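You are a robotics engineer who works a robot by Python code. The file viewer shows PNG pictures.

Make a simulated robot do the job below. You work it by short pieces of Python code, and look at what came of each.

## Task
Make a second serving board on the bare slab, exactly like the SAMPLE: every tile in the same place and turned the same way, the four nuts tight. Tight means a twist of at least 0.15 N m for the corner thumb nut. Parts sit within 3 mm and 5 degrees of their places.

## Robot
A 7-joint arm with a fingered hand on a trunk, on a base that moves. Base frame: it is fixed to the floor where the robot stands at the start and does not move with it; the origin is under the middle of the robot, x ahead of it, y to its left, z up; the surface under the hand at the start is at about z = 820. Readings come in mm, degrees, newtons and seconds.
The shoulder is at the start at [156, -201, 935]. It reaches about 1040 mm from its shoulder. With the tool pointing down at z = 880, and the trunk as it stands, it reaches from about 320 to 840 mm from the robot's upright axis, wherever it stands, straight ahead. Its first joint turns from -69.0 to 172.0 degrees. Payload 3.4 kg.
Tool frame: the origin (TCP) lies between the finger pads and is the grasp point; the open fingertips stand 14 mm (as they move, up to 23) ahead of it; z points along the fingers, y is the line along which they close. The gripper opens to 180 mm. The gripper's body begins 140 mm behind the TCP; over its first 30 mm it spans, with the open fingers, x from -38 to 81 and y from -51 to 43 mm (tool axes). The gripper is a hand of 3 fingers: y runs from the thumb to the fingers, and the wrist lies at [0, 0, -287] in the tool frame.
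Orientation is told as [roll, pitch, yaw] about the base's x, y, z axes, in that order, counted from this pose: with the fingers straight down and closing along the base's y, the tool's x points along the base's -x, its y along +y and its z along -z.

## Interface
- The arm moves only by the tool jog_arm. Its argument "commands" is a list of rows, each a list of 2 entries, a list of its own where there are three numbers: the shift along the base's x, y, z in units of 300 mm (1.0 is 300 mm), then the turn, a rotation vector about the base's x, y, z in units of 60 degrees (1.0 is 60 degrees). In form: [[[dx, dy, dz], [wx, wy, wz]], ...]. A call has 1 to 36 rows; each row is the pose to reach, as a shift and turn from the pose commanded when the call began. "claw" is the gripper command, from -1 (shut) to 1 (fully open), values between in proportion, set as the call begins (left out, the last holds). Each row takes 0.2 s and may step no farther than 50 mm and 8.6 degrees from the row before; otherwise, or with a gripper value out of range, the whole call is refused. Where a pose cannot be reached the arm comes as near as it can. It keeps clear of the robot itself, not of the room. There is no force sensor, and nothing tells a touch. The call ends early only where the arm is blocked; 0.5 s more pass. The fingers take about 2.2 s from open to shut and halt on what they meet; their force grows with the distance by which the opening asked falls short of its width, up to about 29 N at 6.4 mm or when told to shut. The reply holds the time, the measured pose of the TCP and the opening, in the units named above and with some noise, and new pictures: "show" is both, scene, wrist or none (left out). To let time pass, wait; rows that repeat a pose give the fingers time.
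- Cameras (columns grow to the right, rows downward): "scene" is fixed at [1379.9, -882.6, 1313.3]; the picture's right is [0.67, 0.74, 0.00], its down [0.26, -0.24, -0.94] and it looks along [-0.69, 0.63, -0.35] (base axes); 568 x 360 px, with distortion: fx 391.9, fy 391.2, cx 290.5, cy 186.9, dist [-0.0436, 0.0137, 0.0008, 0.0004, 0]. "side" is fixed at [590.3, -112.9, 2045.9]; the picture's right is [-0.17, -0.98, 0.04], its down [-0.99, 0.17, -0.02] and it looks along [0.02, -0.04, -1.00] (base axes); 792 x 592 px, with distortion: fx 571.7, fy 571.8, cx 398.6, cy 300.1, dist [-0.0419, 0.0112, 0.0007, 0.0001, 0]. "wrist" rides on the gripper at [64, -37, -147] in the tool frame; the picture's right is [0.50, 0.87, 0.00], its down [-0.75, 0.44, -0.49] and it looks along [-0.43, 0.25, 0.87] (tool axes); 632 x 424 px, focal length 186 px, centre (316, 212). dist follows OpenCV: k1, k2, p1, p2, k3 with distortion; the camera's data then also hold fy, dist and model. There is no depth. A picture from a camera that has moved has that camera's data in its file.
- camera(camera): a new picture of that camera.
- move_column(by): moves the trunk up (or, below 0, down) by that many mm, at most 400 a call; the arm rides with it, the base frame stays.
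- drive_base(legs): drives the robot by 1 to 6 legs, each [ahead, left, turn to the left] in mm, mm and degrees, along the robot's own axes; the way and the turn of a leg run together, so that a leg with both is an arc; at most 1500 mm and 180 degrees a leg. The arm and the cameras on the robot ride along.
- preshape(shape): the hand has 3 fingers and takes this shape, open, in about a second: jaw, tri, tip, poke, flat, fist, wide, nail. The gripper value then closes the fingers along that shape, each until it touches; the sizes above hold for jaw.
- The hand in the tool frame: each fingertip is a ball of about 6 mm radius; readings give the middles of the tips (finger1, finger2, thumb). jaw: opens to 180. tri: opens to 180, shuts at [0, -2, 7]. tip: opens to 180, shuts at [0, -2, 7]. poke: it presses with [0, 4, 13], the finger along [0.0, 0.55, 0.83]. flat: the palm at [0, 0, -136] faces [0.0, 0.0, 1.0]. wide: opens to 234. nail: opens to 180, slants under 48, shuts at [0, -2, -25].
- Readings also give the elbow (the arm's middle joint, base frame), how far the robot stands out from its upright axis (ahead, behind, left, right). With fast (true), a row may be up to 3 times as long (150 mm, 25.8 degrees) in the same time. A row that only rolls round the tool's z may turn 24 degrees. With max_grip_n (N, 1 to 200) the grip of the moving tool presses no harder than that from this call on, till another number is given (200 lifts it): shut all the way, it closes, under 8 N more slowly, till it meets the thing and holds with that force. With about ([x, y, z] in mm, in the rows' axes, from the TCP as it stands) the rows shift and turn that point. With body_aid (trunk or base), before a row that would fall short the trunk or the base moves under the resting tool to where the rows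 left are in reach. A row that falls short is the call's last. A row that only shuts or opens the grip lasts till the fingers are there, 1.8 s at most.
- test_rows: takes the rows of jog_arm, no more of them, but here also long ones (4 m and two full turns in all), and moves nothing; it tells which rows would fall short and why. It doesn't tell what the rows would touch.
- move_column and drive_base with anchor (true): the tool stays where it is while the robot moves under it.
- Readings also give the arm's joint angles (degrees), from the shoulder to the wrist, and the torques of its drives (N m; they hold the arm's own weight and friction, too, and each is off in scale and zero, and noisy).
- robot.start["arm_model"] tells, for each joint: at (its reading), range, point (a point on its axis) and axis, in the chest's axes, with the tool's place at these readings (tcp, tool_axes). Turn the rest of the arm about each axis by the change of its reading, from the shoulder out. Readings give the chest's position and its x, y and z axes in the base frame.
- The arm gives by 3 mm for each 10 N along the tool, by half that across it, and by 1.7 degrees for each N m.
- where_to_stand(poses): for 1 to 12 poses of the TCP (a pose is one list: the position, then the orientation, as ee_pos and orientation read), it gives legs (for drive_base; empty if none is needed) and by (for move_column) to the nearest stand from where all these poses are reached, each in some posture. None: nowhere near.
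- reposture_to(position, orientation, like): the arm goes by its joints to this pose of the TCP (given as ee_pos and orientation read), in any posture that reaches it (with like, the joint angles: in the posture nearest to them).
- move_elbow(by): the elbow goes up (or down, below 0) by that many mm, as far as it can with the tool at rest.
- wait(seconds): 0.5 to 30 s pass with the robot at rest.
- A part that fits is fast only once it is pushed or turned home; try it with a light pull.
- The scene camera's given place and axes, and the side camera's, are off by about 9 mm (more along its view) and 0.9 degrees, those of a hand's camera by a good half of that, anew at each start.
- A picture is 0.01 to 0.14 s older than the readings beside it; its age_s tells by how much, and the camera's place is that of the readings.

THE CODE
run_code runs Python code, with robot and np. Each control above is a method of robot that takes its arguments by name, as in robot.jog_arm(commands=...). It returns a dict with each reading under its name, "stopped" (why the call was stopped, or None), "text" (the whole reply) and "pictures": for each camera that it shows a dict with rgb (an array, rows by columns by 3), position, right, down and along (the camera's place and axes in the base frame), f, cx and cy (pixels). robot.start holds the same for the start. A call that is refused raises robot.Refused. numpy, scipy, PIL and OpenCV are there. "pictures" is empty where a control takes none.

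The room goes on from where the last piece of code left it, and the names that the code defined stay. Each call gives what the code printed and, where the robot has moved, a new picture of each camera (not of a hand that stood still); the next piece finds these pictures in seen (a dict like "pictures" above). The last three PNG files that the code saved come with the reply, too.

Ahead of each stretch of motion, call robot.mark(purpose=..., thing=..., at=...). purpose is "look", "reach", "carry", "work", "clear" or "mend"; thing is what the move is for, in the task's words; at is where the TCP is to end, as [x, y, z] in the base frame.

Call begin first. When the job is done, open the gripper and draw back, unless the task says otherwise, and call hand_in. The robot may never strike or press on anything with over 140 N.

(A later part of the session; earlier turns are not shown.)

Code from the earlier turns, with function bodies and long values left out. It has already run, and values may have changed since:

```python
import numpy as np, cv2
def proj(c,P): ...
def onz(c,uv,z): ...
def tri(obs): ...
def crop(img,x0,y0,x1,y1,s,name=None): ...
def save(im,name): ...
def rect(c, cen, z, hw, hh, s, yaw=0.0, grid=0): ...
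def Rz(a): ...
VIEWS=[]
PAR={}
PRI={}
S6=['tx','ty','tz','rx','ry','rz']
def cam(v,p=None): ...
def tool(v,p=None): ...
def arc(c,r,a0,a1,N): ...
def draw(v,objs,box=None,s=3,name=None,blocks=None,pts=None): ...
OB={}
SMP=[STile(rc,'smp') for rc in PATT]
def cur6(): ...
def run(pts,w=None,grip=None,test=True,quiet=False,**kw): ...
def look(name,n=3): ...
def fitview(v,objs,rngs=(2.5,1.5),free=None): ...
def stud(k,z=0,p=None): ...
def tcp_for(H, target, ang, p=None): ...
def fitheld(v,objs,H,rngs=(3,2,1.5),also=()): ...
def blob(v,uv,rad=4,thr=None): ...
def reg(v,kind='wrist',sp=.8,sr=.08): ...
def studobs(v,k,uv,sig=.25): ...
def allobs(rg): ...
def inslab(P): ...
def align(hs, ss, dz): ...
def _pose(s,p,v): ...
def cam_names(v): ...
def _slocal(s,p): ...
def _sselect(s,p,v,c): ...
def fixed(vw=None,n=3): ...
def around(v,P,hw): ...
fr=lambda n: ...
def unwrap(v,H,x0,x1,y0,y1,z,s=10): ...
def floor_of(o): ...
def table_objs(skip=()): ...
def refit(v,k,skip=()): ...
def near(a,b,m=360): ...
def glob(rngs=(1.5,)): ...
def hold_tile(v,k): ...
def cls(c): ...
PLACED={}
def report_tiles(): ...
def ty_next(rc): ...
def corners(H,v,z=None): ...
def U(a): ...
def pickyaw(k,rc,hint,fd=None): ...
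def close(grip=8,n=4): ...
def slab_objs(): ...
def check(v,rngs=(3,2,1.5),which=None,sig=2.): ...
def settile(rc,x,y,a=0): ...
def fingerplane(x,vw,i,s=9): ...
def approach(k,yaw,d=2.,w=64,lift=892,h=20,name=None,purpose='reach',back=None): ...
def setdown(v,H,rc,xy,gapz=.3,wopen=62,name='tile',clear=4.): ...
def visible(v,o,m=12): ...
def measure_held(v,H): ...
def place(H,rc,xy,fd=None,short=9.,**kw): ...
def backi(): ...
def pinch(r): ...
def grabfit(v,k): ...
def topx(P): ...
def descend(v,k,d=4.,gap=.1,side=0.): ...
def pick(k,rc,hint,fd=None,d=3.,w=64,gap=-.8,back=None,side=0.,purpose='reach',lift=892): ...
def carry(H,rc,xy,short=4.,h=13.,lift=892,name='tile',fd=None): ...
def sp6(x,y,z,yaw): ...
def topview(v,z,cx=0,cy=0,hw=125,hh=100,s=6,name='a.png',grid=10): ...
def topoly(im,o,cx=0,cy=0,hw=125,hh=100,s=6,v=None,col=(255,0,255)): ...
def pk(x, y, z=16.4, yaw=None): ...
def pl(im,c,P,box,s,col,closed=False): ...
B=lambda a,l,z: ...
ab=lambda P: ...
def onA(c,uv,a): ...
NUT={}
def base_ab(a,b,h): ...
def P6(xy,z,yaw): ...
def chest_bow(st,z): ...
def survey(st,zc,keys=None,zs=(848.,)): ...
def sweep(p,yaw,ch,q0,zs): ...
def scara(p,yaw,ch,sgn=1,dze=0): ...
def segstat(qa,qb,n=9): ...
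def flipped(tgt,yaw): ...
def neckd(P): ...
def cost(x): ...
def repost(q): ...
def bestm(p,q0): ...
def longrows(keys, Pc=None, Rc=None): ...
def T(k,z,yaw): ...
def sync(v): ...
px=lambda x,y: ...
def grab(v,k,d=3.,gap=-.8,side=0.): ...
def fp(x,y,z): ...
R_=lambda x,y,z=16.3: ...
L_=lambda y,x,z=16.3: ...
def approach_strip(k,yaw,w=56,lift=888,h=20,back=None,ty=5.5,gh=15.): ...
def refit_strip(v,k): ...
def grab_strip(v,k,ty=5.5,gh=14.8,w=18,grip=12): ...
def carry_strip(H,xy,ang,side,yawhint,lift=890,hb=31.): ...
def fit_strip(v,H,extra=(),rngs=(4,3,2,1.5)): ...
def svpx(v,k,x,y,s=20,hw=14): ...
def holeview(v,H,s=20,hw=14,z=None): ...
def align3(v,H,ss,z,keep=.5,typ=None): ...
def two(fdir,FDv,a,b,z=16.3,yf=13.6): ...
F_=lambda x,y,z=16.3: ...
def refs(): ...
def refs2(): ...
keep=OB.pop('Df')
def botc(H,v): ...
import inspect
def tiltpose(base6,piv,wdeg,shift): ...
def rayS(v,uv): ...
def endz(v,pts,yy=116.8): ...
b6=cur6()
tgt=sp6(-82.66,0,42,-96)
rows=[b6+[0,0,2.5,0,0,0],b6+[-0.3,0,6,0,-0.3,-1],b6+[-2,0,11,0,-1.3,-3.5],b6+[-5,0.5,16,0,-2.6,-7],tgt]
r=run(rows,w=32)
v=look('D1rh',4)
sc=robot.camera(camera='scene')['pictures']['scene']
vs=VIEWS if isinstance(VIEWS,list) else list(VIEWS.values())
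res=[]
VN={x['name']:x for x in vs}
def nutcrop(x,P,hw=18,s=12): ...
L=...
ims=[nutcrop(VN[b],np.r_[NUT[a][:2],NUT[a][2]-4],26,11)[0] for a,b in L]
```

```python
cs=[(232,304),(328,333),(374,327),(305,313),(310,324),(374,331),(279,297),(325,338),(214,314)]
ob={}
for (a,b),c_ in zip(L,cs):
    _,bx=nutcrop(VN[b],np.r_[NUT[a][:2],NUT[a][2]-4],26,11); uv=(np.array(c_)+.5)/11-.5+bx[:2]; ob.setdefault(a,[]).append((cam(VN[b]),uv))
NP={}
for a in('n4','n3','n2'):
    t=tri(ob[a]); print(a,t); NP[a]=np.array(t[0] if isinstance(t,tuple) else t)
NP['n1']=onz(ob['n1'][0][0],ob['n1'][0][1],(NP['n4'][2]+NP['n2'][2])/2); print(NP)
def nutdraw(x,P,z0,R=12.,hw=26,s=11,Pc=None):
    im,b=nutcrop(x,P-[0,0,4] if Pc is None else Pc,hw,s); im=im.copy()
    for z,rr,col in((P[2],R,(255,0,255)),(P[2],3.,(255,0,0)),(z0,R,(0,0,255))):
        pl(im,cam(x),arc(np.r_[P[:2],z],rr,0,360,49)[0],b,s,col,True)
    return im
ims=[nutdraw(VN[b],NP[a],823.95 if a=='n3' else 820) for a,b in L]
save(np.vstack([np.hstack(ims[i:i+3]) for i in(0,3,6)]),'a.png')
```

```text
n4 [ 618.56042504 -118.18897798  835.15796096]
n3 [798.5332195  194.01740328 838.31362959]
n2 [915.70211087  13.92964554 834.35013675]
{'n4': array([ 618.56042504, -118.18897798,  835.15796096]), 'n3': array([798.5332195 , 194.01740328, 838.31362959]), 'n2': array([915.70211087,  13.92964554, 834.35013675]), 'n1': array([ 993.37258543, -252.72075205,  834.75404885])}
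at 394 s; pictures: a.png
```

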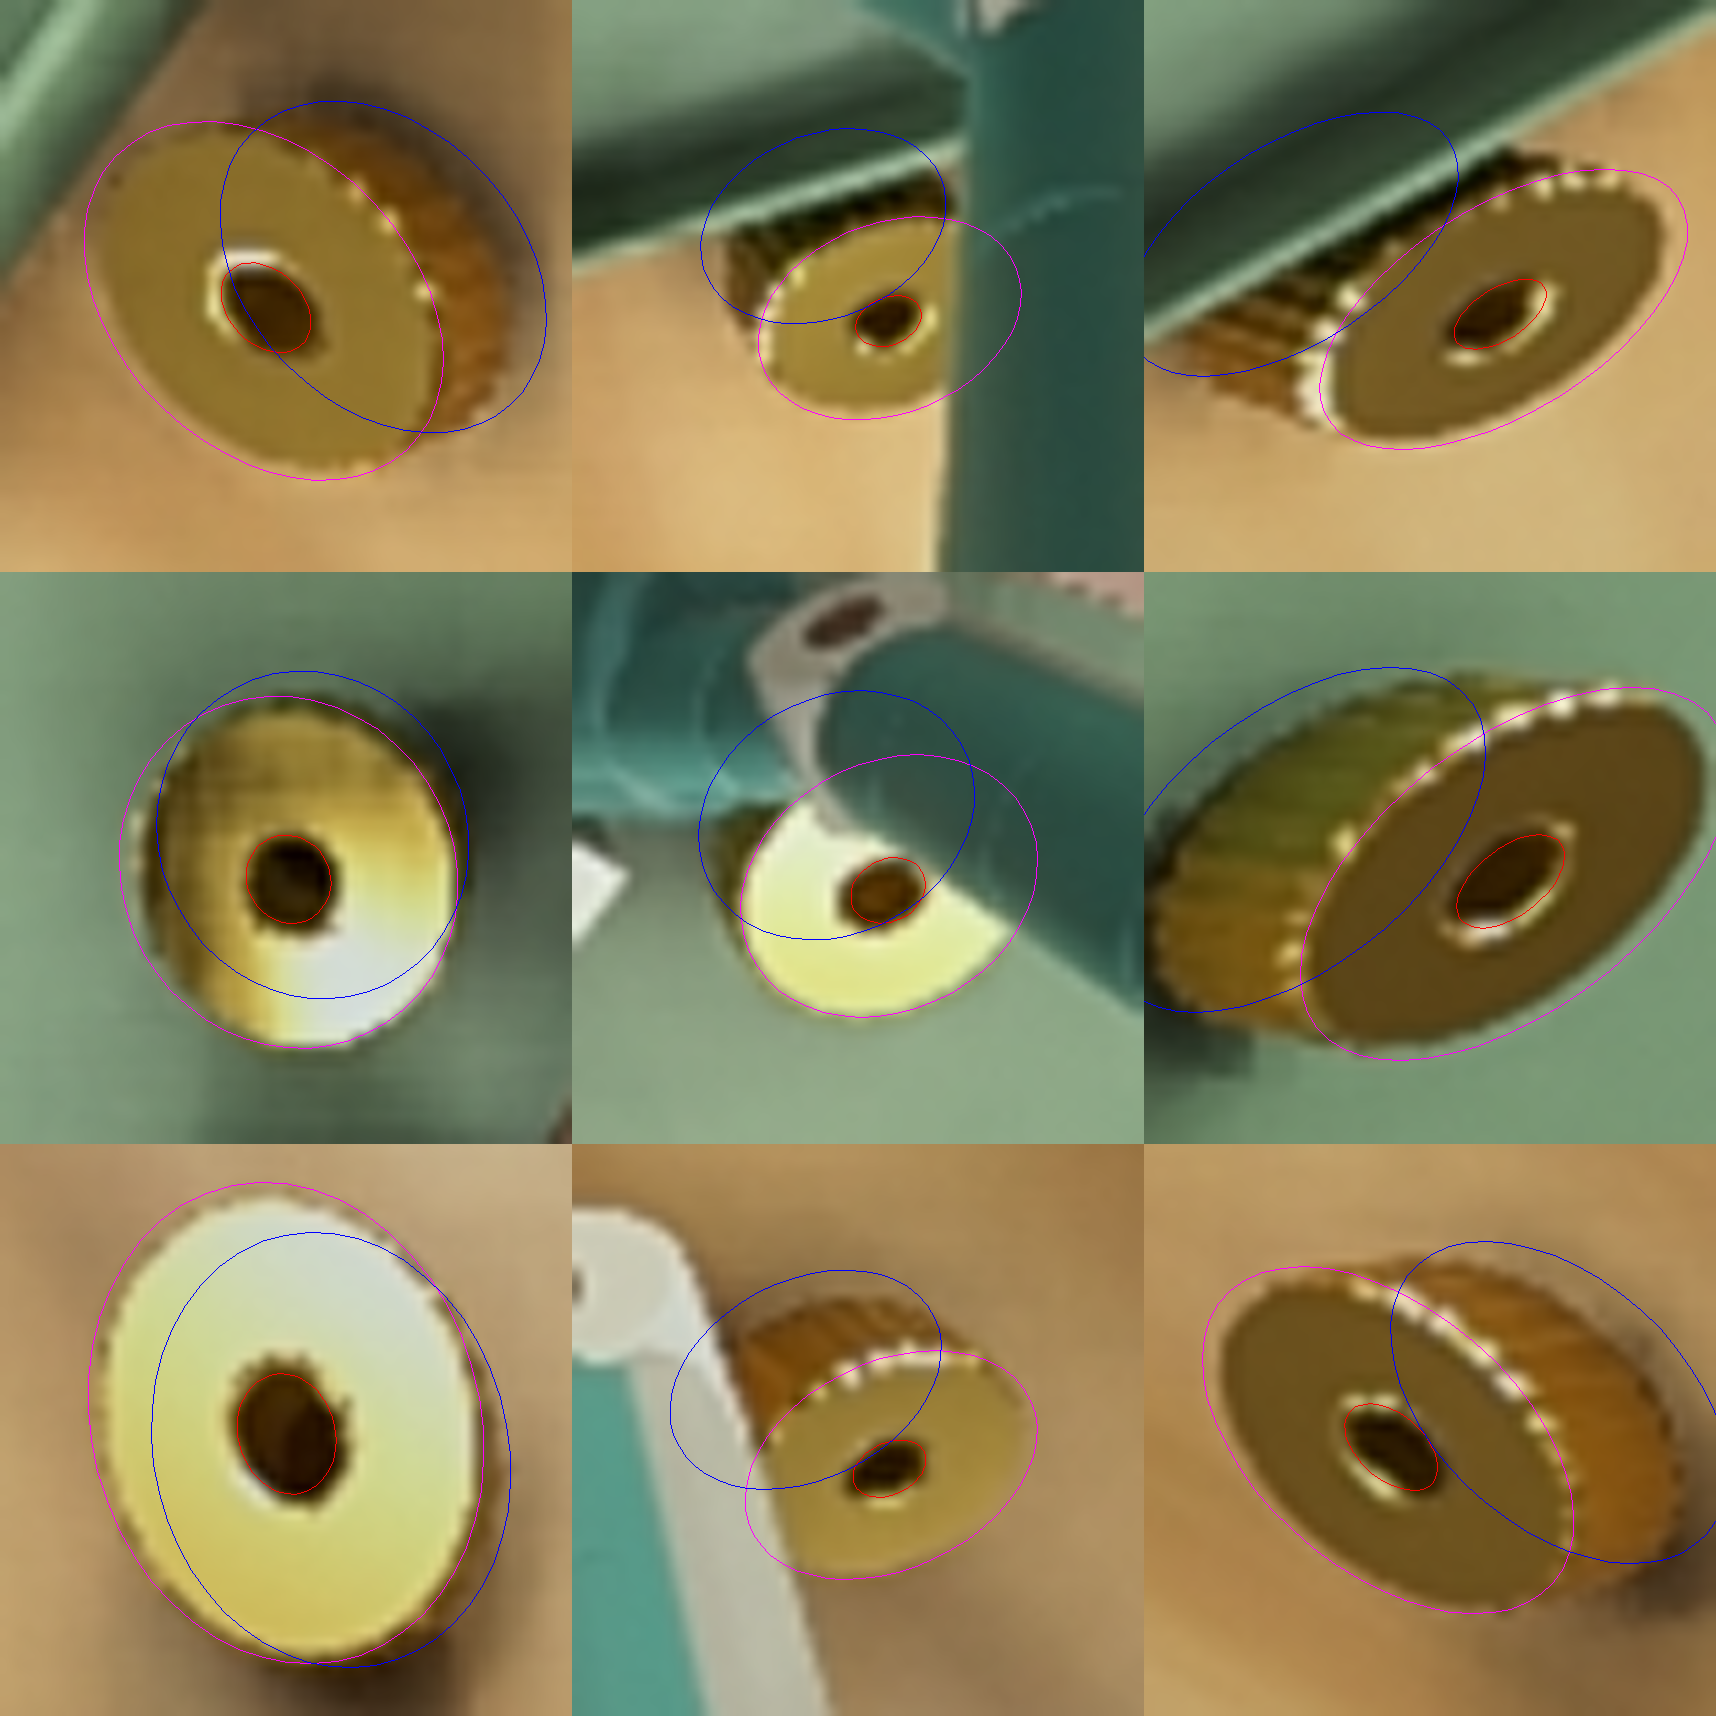

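```python
SN={k:np.array([PAR['psn%dx'%k],PAR['psn%dy'%k],857.]) for k in(1,2,3,4)}
res=[]
for x in vs:
    if x['rgb'].shape[1]!=632: continue
    c=cam(x)
    for n,P in SN.items():
        d=P-c['position']
        if d@c['along']<40: continue
        u=proj(c,P)
        if 15<u[0]<617 and 15<u[1]<409: res.append((n,round(float(d@c['along'])),round(float(np.linalg.norm(d))),x['name'],u.round().tolist(),round(float(np.degrees(np.arcsin(-d[2]/np.linalg.norm(d)))))))
res.sort(key=lambda r_:r_[1]*r_[2]); print(res[:24])
ims=[nutcrop(VN[r_[3]],SN[r_[0]],26,8)[0] for r_ in res[:16]]
save(np.vstack([np.hstack(ims[i:i+4]) for i in(0,4,8,12)]),'a.png')
print([ (k,round(PAR[k],2)) for k in PAR if k.startswith('smp') or k.startswith('samp')][:10])
```

```text
[(1, 144, 197, 'L2rel9', [482.0, 171.0], 47), (1, 134, 239, 'T2314', [582.0, 146.0], 36), (1, 156, 206, 'L2h8', [471.0, 167.0], 49), (1, 167, 216, 'L2h5', [461.0, 162.0], 51), (1, 146, 248, 'B2h13', [563.0, 146.0], 39), (1, 179, 234, 'L2h4', [469.0, 174.0], 48), (1, 175, 263, 'T1252', [522.0, 236.0], 33), (1, 188, 277, 'B5h51', [516.0, 232.0], 34), (4, 227, 280, 'L2rel9', [414.0, 303.0], 31), (4, 217, 300, 'T2314', [471.0, 294.0], 28), (4, 238, 287, 'L2h8', [409.0, 294.0], 33), (1, 200, 351, 'T1066', [576.0, 274.0], 24), (4, 229, 308, 'B2h13', [466.0, 286.0], 30), (4, 250, 294, 'L2h5', [405.0, 285.0], 35), (1, 210, 361, 'Y4h59', [569.0, 266.0], 26), (1, 213, 364, 'Y4h65', [566.0, 267.0], 25), (1, 257, 311, 'D2rel134', [249.0, 320.0], 29), (1, 258, 312, 'D2h133', [250.0, 319.0], 29), (4, 208, 391, 'Y1h91', [22.0, 249.0], 23), (4, 261, 314, 'L2h4', [413.0, 288.0], 34), (1, 249, 333, 'Y1h91', [176.0, 299.0], 28), (1, 267, 317, 'D2h127', [251.0, 312.0], 31), (1, 267, 317, 'D2h130', [252.0, 312.0], 31), (1, 271, 319, 'D2h124',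 [242.0, 300.0], 32)]
[('smp_x', np.float64(492.75)), ('smp_y', np.float64(-628.33)), ('smp_a', np.float64(21.23))]
at 394 s; pictures: a.png
```

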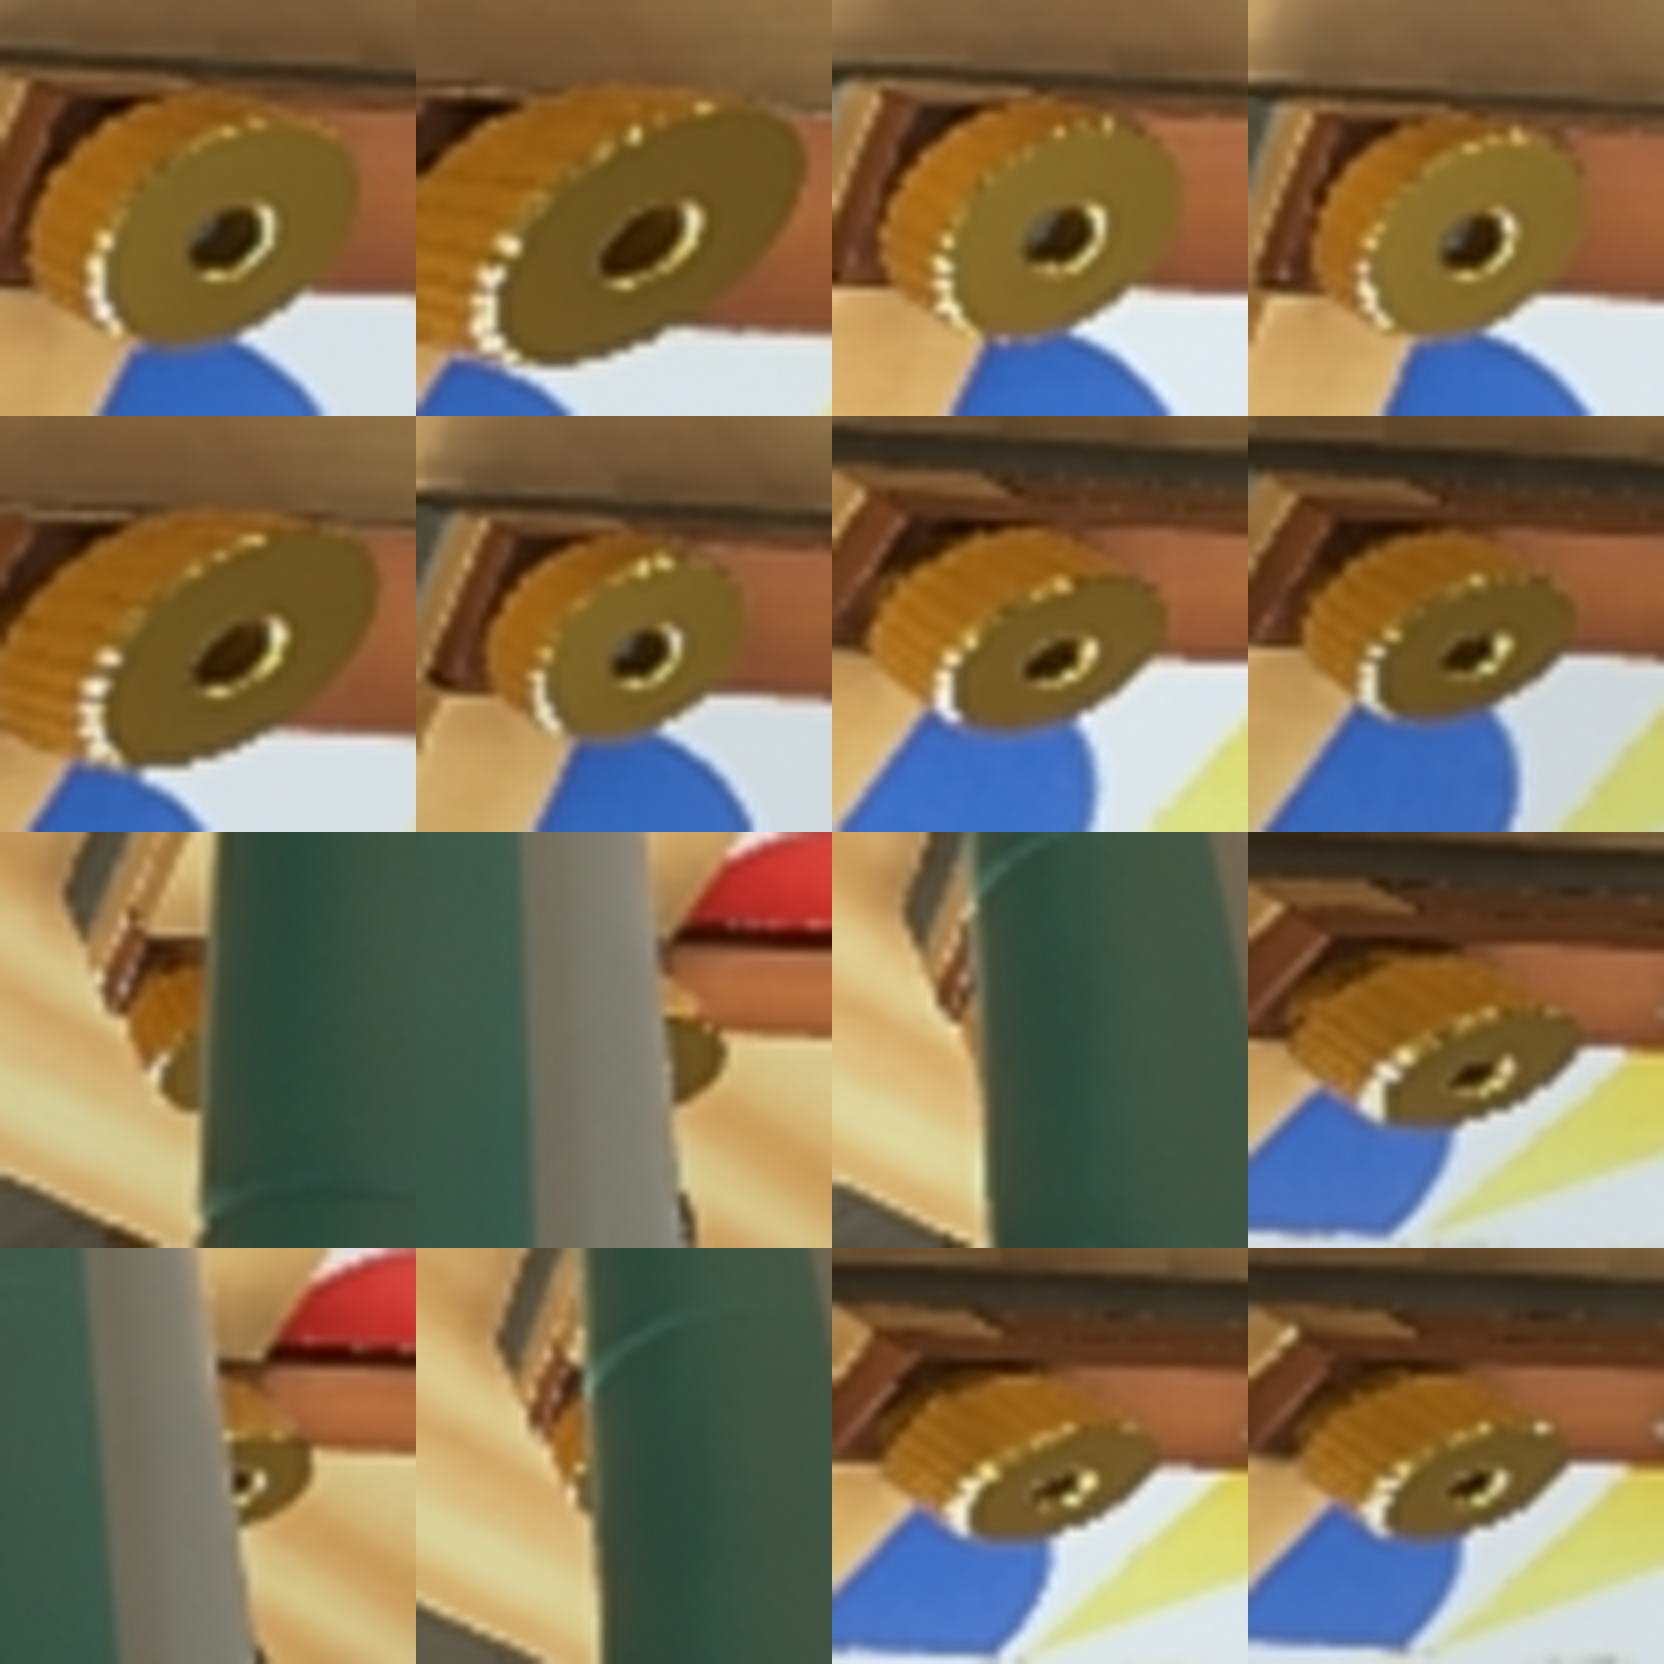

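```python
cs={0:(233,241),1:(652-416,245),2:(1064-832,239),3:(1477-1248,244),4:(240,657-416),5:(647-416,656-416),6:(1058-832,661-416),7:(1473-1248,654-416),11:(1478-1248,1074-832),14:(1063-832,1488-1248)}
o=[]
S1=np.array([PAR['smp_x'],PAR['smp_y'],0])+Rz(PAR['smp_a'])@[82.66,106.84,0]; print(S1)
for i,c_ in cs.items():
    x=VN[res[i][3]]; _,bx=nutcrop(x,SN[1],26,8); uv=(np.array(c_)+.5)/8-.5+bx[:2]; o.append((cam(x),uv))
    zs=np.arange(850,870,.1); d=[np.linalg.norm(onz(cam(x),uv,z)[:2]-S1[:2]) for z in zs]; print(x['name'],zs[np.argmin(d)].round(1),round(min(d),2))
print(tri(o))
sc=robot.camera(camera='scene')['pictures']['scene']
a_=crop(sc['rgb'],360,270,400,300,20); b_=crop(sc['rgb'],78,265,118,295,20); c_=crop(sc['rgb'],392,218,432,248,20);d_=crop(sc['rgb'],150,225,190,255,20)
save(np.vstack([np.hstack([a_,b_]),np.hstack([c_,d_])]),'a.png')
```

```text
[ 531.12439014 -498.8079873     0.        ]
L2rel9 860.2 0.36
T2314 859.6 0.07
L2h8 860.0 0.28
L2h5 860.0 0.23
B2h13 859.9 0.06
L2h4 860.1 0.12
T1252 859.6 0.15
B5h51 859.5 0.1
T1066 859.4 0.16
Y4h59 859.7 0.36
[ 531.33257363 -499.42582393  859.27908087]
at 394 s; pictures: a.png
```

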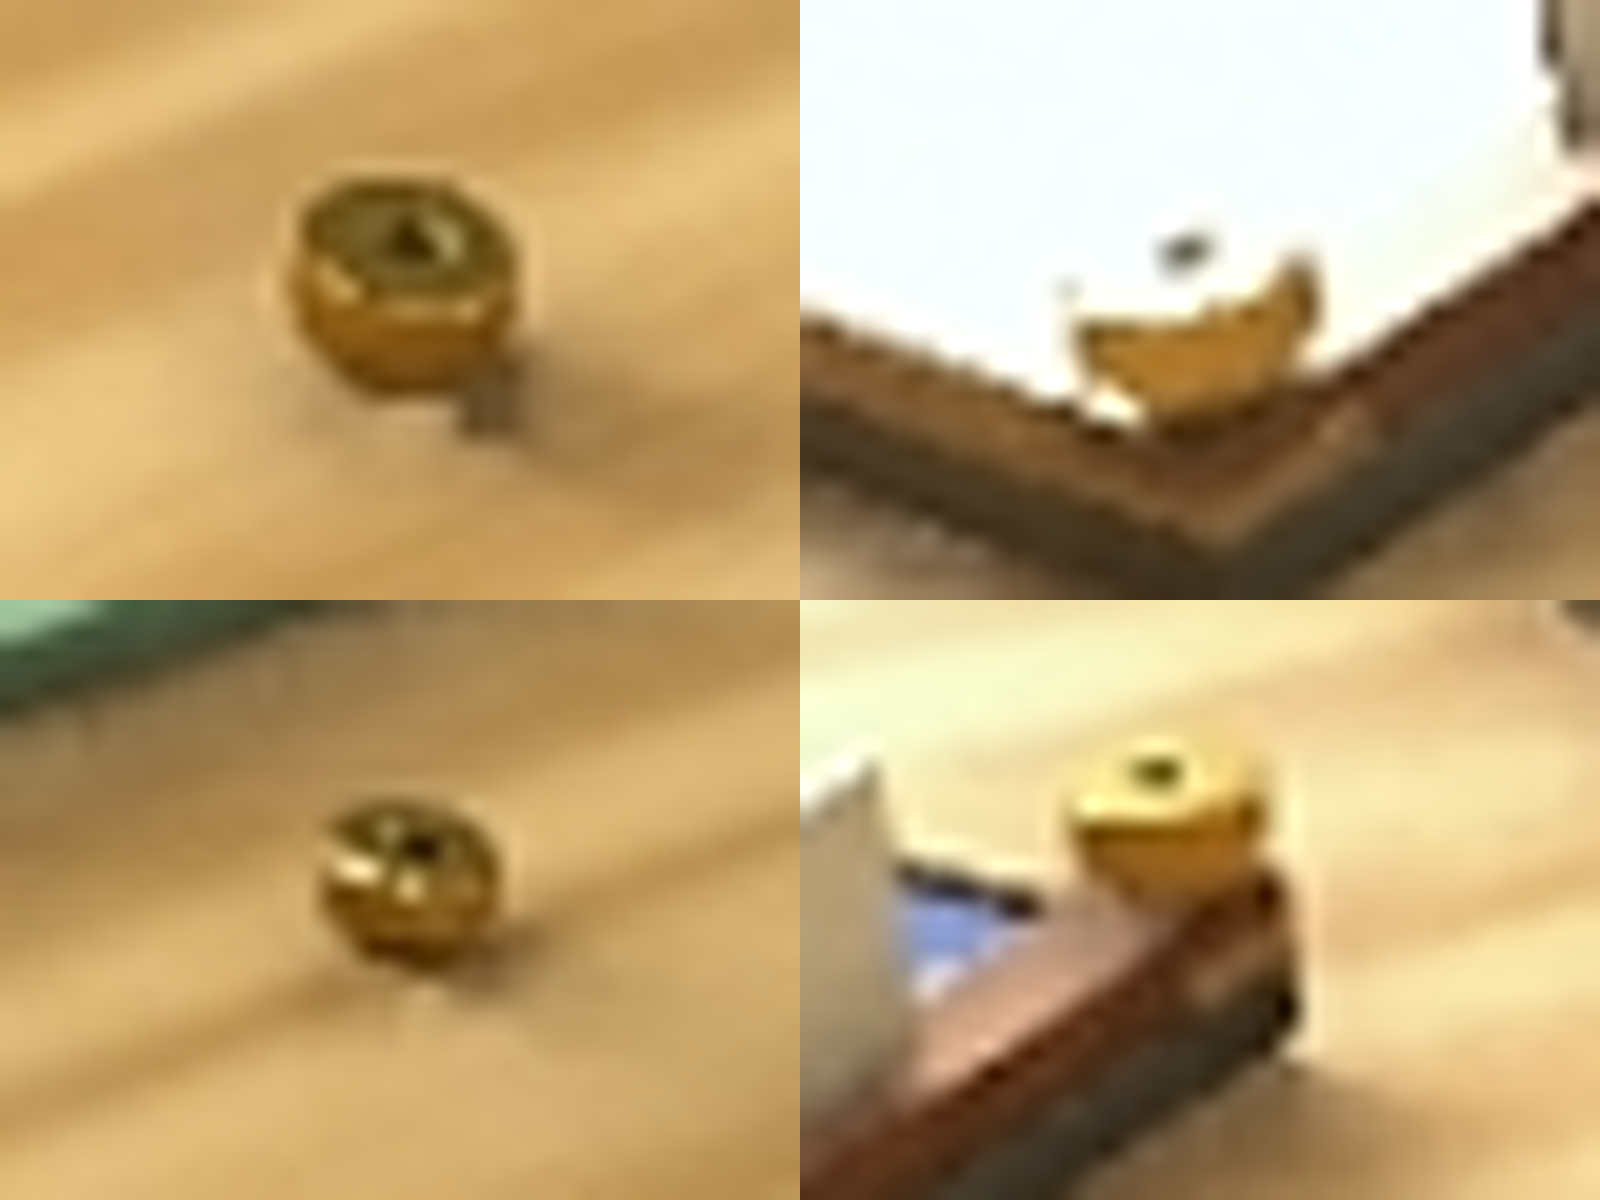

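```python
res4=[]
for x in vs:
    if x['rgb'].shape[1]!=632: continue
    c=cam(x); P=NP['n4']; d=P-c['position']
    if d@c['along']<40: continue
    u=proj(c,P)
    if 15<u[0]<617 and 15<u[1]<409: res4.append((round(float(np.linalg.norm(d))),x['name'],(-d).round().tolist()))
res4.sort(); print(res4[:25])
print([k for k in PAR if 'tray' in k or k.startswith('ty_') or k.startswith('T_')])
ims=[]
for nm in ['R2dn75','R2pre74','Y3gr24','Y1h91']:
    im=rect(cam(VN[nm]),NP['n4'][:2],835.5,45,45,10,0.,10); ims.append(im)
save(np.vstack([np.hstack(ims[:2]),np.hstack(ims[2:])]),'a.png')
```

```text
[(182, 'R2gr76', [84.0, -60.0, 150.0]), (183, 'R2dn75', [84.0, -60.0, 151.0]), (200, 'R2pre74', [84.0, -61.0, 171.0]), (220, 'Y3gr24', [-20.0, 154.0, 156.0]), (221, 'Y3dn23', [-19.0, 155.0, 157.0]), (228, 'Y3l25', [-19.0, 154.0, 167.0]), (232, 'Y3pre22', [-19.0, 152.0, 174.0]), (247, 'Y1h91', [-147.0, -91.0, 176.0]), (248, 'B1dn100', [-16.0, -197.0, 151.0]), (248, 'B1gr101', [-15.0, -196.0, 151.0]), (248, 'B1park97', [-12.0, -195.0, 153.0]), (248, 'pl106', [-130.0, -130.0, 167.0]), (249, 'pl107', [-129.0, -132.0, 167.0]), (252, 'poke69', [-82.0, -171.0, 166.0]), (252, 'push68', [-82.0, -171.0, 166.0]), (258, 'B1pre99', [-13.0, -194.0, 169.0]), (258, 'T00103', [-89.0, -178.0, 164.0]), (261, 'p0198', [-86.0, -183.0, 165.0]), (261, 'pr105', [-25.0, -200.0, 165.0]), (262, 'pr108', [-28.0, -201.0, 165.0]), (265, 'B1h102', [-90.0, -174.0, 179.0]), (266, 'R1gr35', [194.0, -102.0, 150.0]), (270, 'poke67', [-54.0, -174.0, 199.0]), (278, 'R1pre34', [194.0, -103.0, 170.0]), (283, 'B6gr54', [-85.0, 220.0, 156.0])]
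['ztray']
at 394 s; pictures: a.png
```

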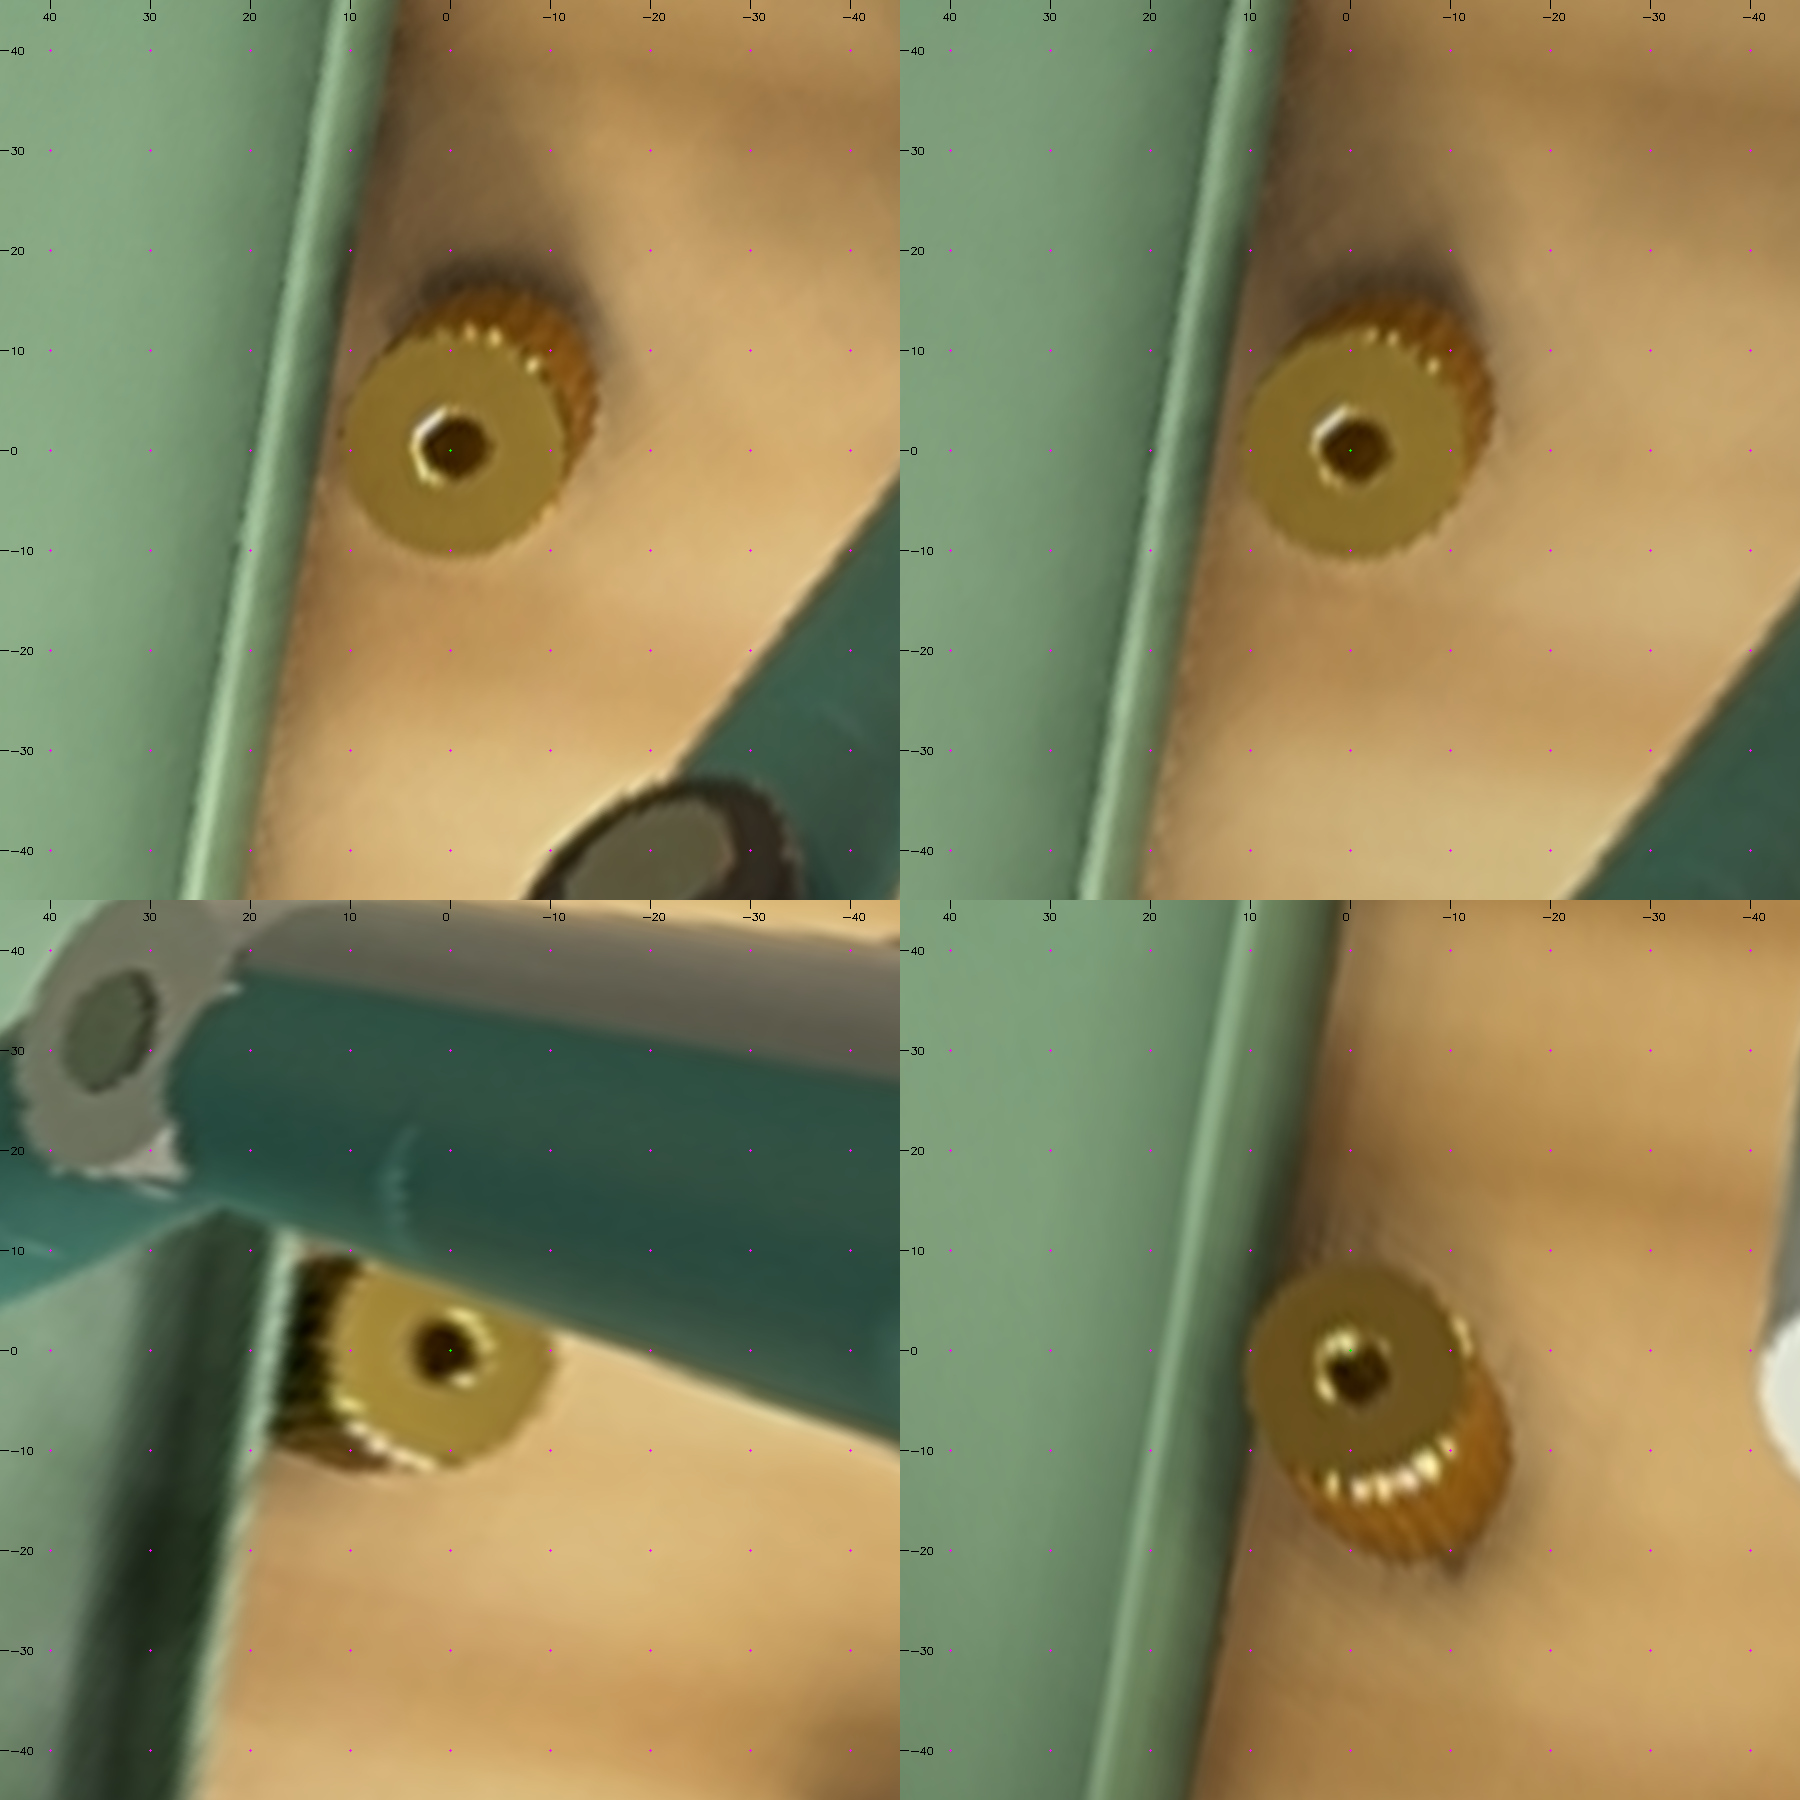

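```python
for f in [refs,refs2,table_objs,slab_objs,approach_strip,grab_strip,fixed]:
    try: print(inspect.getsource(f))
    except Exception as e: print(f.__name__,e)
print([o.n for o in refs2()]); print([o.n for o in slab_objs()] if callable(slab_objs) else None); print([o.n for o in table_objs()])
print(OB.keys())
print({k:PRI[k] for k in PRI if k.startswith(v['name'])})
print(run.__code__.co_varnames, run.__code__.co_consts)
```

```text
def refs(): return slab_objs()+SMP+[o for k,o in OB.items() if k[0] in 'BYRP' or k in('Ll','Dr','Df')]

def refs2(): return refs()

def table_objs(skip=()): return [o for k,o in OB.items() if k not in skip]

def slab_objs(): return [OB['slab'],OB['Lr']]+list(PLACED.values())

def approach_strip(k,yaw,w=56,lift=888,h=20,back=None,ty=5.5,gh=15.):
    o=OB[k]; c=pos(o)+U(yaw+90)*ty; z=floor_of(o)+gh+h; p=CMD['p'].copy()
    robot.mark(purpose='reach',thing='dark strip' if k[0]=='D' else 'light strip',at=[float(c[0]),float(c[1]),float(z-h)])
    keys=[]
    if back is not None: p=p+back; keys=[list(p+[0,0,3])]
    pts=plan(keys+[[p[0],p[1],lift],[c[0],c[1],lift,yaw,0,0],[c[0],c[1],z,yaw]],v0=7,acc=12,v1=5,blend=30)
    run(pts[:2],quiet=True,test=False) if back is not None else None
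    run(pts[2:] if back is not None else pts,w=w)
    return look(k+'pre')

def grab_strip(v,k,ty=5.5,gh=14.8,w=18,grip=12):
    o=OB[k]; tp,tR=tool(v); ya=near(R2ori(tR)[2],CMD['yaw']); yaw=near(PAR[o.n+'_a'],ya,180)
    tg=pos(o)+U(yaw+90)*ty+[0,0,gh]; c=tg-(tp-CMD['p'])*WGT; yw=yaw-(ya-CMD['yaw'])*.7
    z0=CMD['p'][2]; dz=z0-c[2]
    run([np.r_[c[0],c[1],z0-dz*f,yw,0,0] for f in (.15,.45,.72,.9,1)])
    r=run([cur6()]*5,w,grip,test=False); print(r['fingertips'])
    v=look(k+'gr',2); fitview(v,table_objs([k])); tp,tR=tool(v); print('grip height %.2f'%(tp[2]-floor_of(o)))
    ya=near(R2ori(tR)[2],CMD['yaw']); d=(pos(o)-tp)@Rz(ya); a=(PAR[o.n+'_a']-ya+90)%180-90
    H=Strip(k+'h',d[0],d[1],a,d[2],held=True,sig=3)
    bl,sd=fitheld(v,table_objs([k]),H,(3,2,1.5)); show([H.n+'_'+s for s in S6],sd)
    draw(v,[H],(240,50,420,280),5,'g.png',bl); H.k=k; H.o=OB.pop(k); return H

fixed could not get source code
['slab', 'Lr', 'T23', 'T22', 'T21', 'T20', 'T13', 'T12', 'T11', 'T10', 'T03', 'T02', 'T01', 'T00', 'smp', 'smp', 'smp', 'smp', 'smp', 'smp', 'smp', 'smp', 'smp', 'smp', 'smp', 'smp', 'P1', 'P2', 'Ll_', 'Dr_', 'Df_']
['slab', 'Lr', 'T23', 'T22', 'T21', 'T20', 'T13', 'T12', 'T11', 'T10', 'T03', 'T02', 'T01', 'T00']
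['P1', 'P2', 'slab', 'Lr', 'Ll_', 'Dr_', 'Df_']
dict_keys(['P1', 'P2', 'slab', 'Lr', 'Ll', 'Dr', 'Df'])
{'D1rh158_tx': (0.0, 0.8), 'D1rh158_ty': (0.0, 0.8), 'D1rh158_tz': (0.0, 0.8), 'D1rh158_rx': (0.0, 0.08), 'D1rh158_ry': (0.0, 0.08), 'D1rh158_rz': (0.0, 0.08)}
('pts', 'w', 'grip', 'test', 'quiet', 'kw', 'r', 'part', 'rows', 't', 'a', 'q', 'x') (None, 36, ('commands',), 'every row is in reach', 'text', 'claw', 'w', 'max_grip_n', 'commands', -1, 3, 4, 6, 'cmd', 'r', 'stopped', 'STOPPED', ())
at 394 s; pictures: none, as the robot has not moved
```

```python
def brefs(): return list(PLACED.values())+[OB[k] for k in('Lr','Ll','Dr','Df','slab')]
fitview(v,SMP+[OB['P1'],OB['P2']]+brefs(),(2.5,1.5)); print('all',(tool(v)[0]-v['cmd'][:3]).round(2),[round(PAR[v['name']+'_'+s],2) for s in S6])
fitview(v,brefs(),(2.5,1.5)); print('board',(tool(v)[0]-v['cmd'][:3]).round(2),[round(PAR[v['name']+'_'+s],2) for s in S6])
print([k for k in PAR if k.startswith('Df_')],[k for k in PAR if k.startswith('Lr_')])
def studim(v,k,s=20,hw=12):
    c=cam(v); u=proj(c,stud(k,19)); box=[int(u[0])-hw,int(u[1])-hw,int(u[0])+hw,int(u[1])+hw]
    img=np.pad(v['rgb'],((40,40),(40,40),(0,0)))
    if min(box)<-40 or box[2]>672 or box[3]>464: return np.zeros((2*hw*s,2*hw*s,3),np.uint8),box
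    im=cv2.resize(img[box[1]+40:box[3]+40,box[0]+40:box[2]+40],None,fx=s,fy=s,interpolation=cv2.INTER_CUBIC)
    for z,rr,col in((22.6,2.05,(0,0,255)),(21.6,3,(255,0,255)),(11.06,3.,(255,0,0))): pl(im,c,arc(stud(k,z),rr,0,360,25)[0],box,s,col,True)
    return im,box
save(np.hstack([studim(v,k)[0] for k in('FL','FR','RL','RR')]),'a.png')
topview(v,11.06,hw=130,hh=105,s=7,name='b.png',grid=0);
```

```text
all [ 0.03 -0.22 -1.34] [np.float64(-0.08), np.float64(0.09), np.float64(-1.05), np.float64(0.07), np.float64(0.0), np.float64(0.14)]
board [ 0.11 -0.28 -1.45] [np.float64(-0.0), np.float64(0.03), np.float64(-1.16), np.float64(0.06), np.float64(-0.02), np.float64(0.19)]
['Df__x', 'Df__y', 'Df__a'] ['Lr_x', 'Lr_y', 'Lr_a']
at 394 s; pictures: a.png, b.png
```

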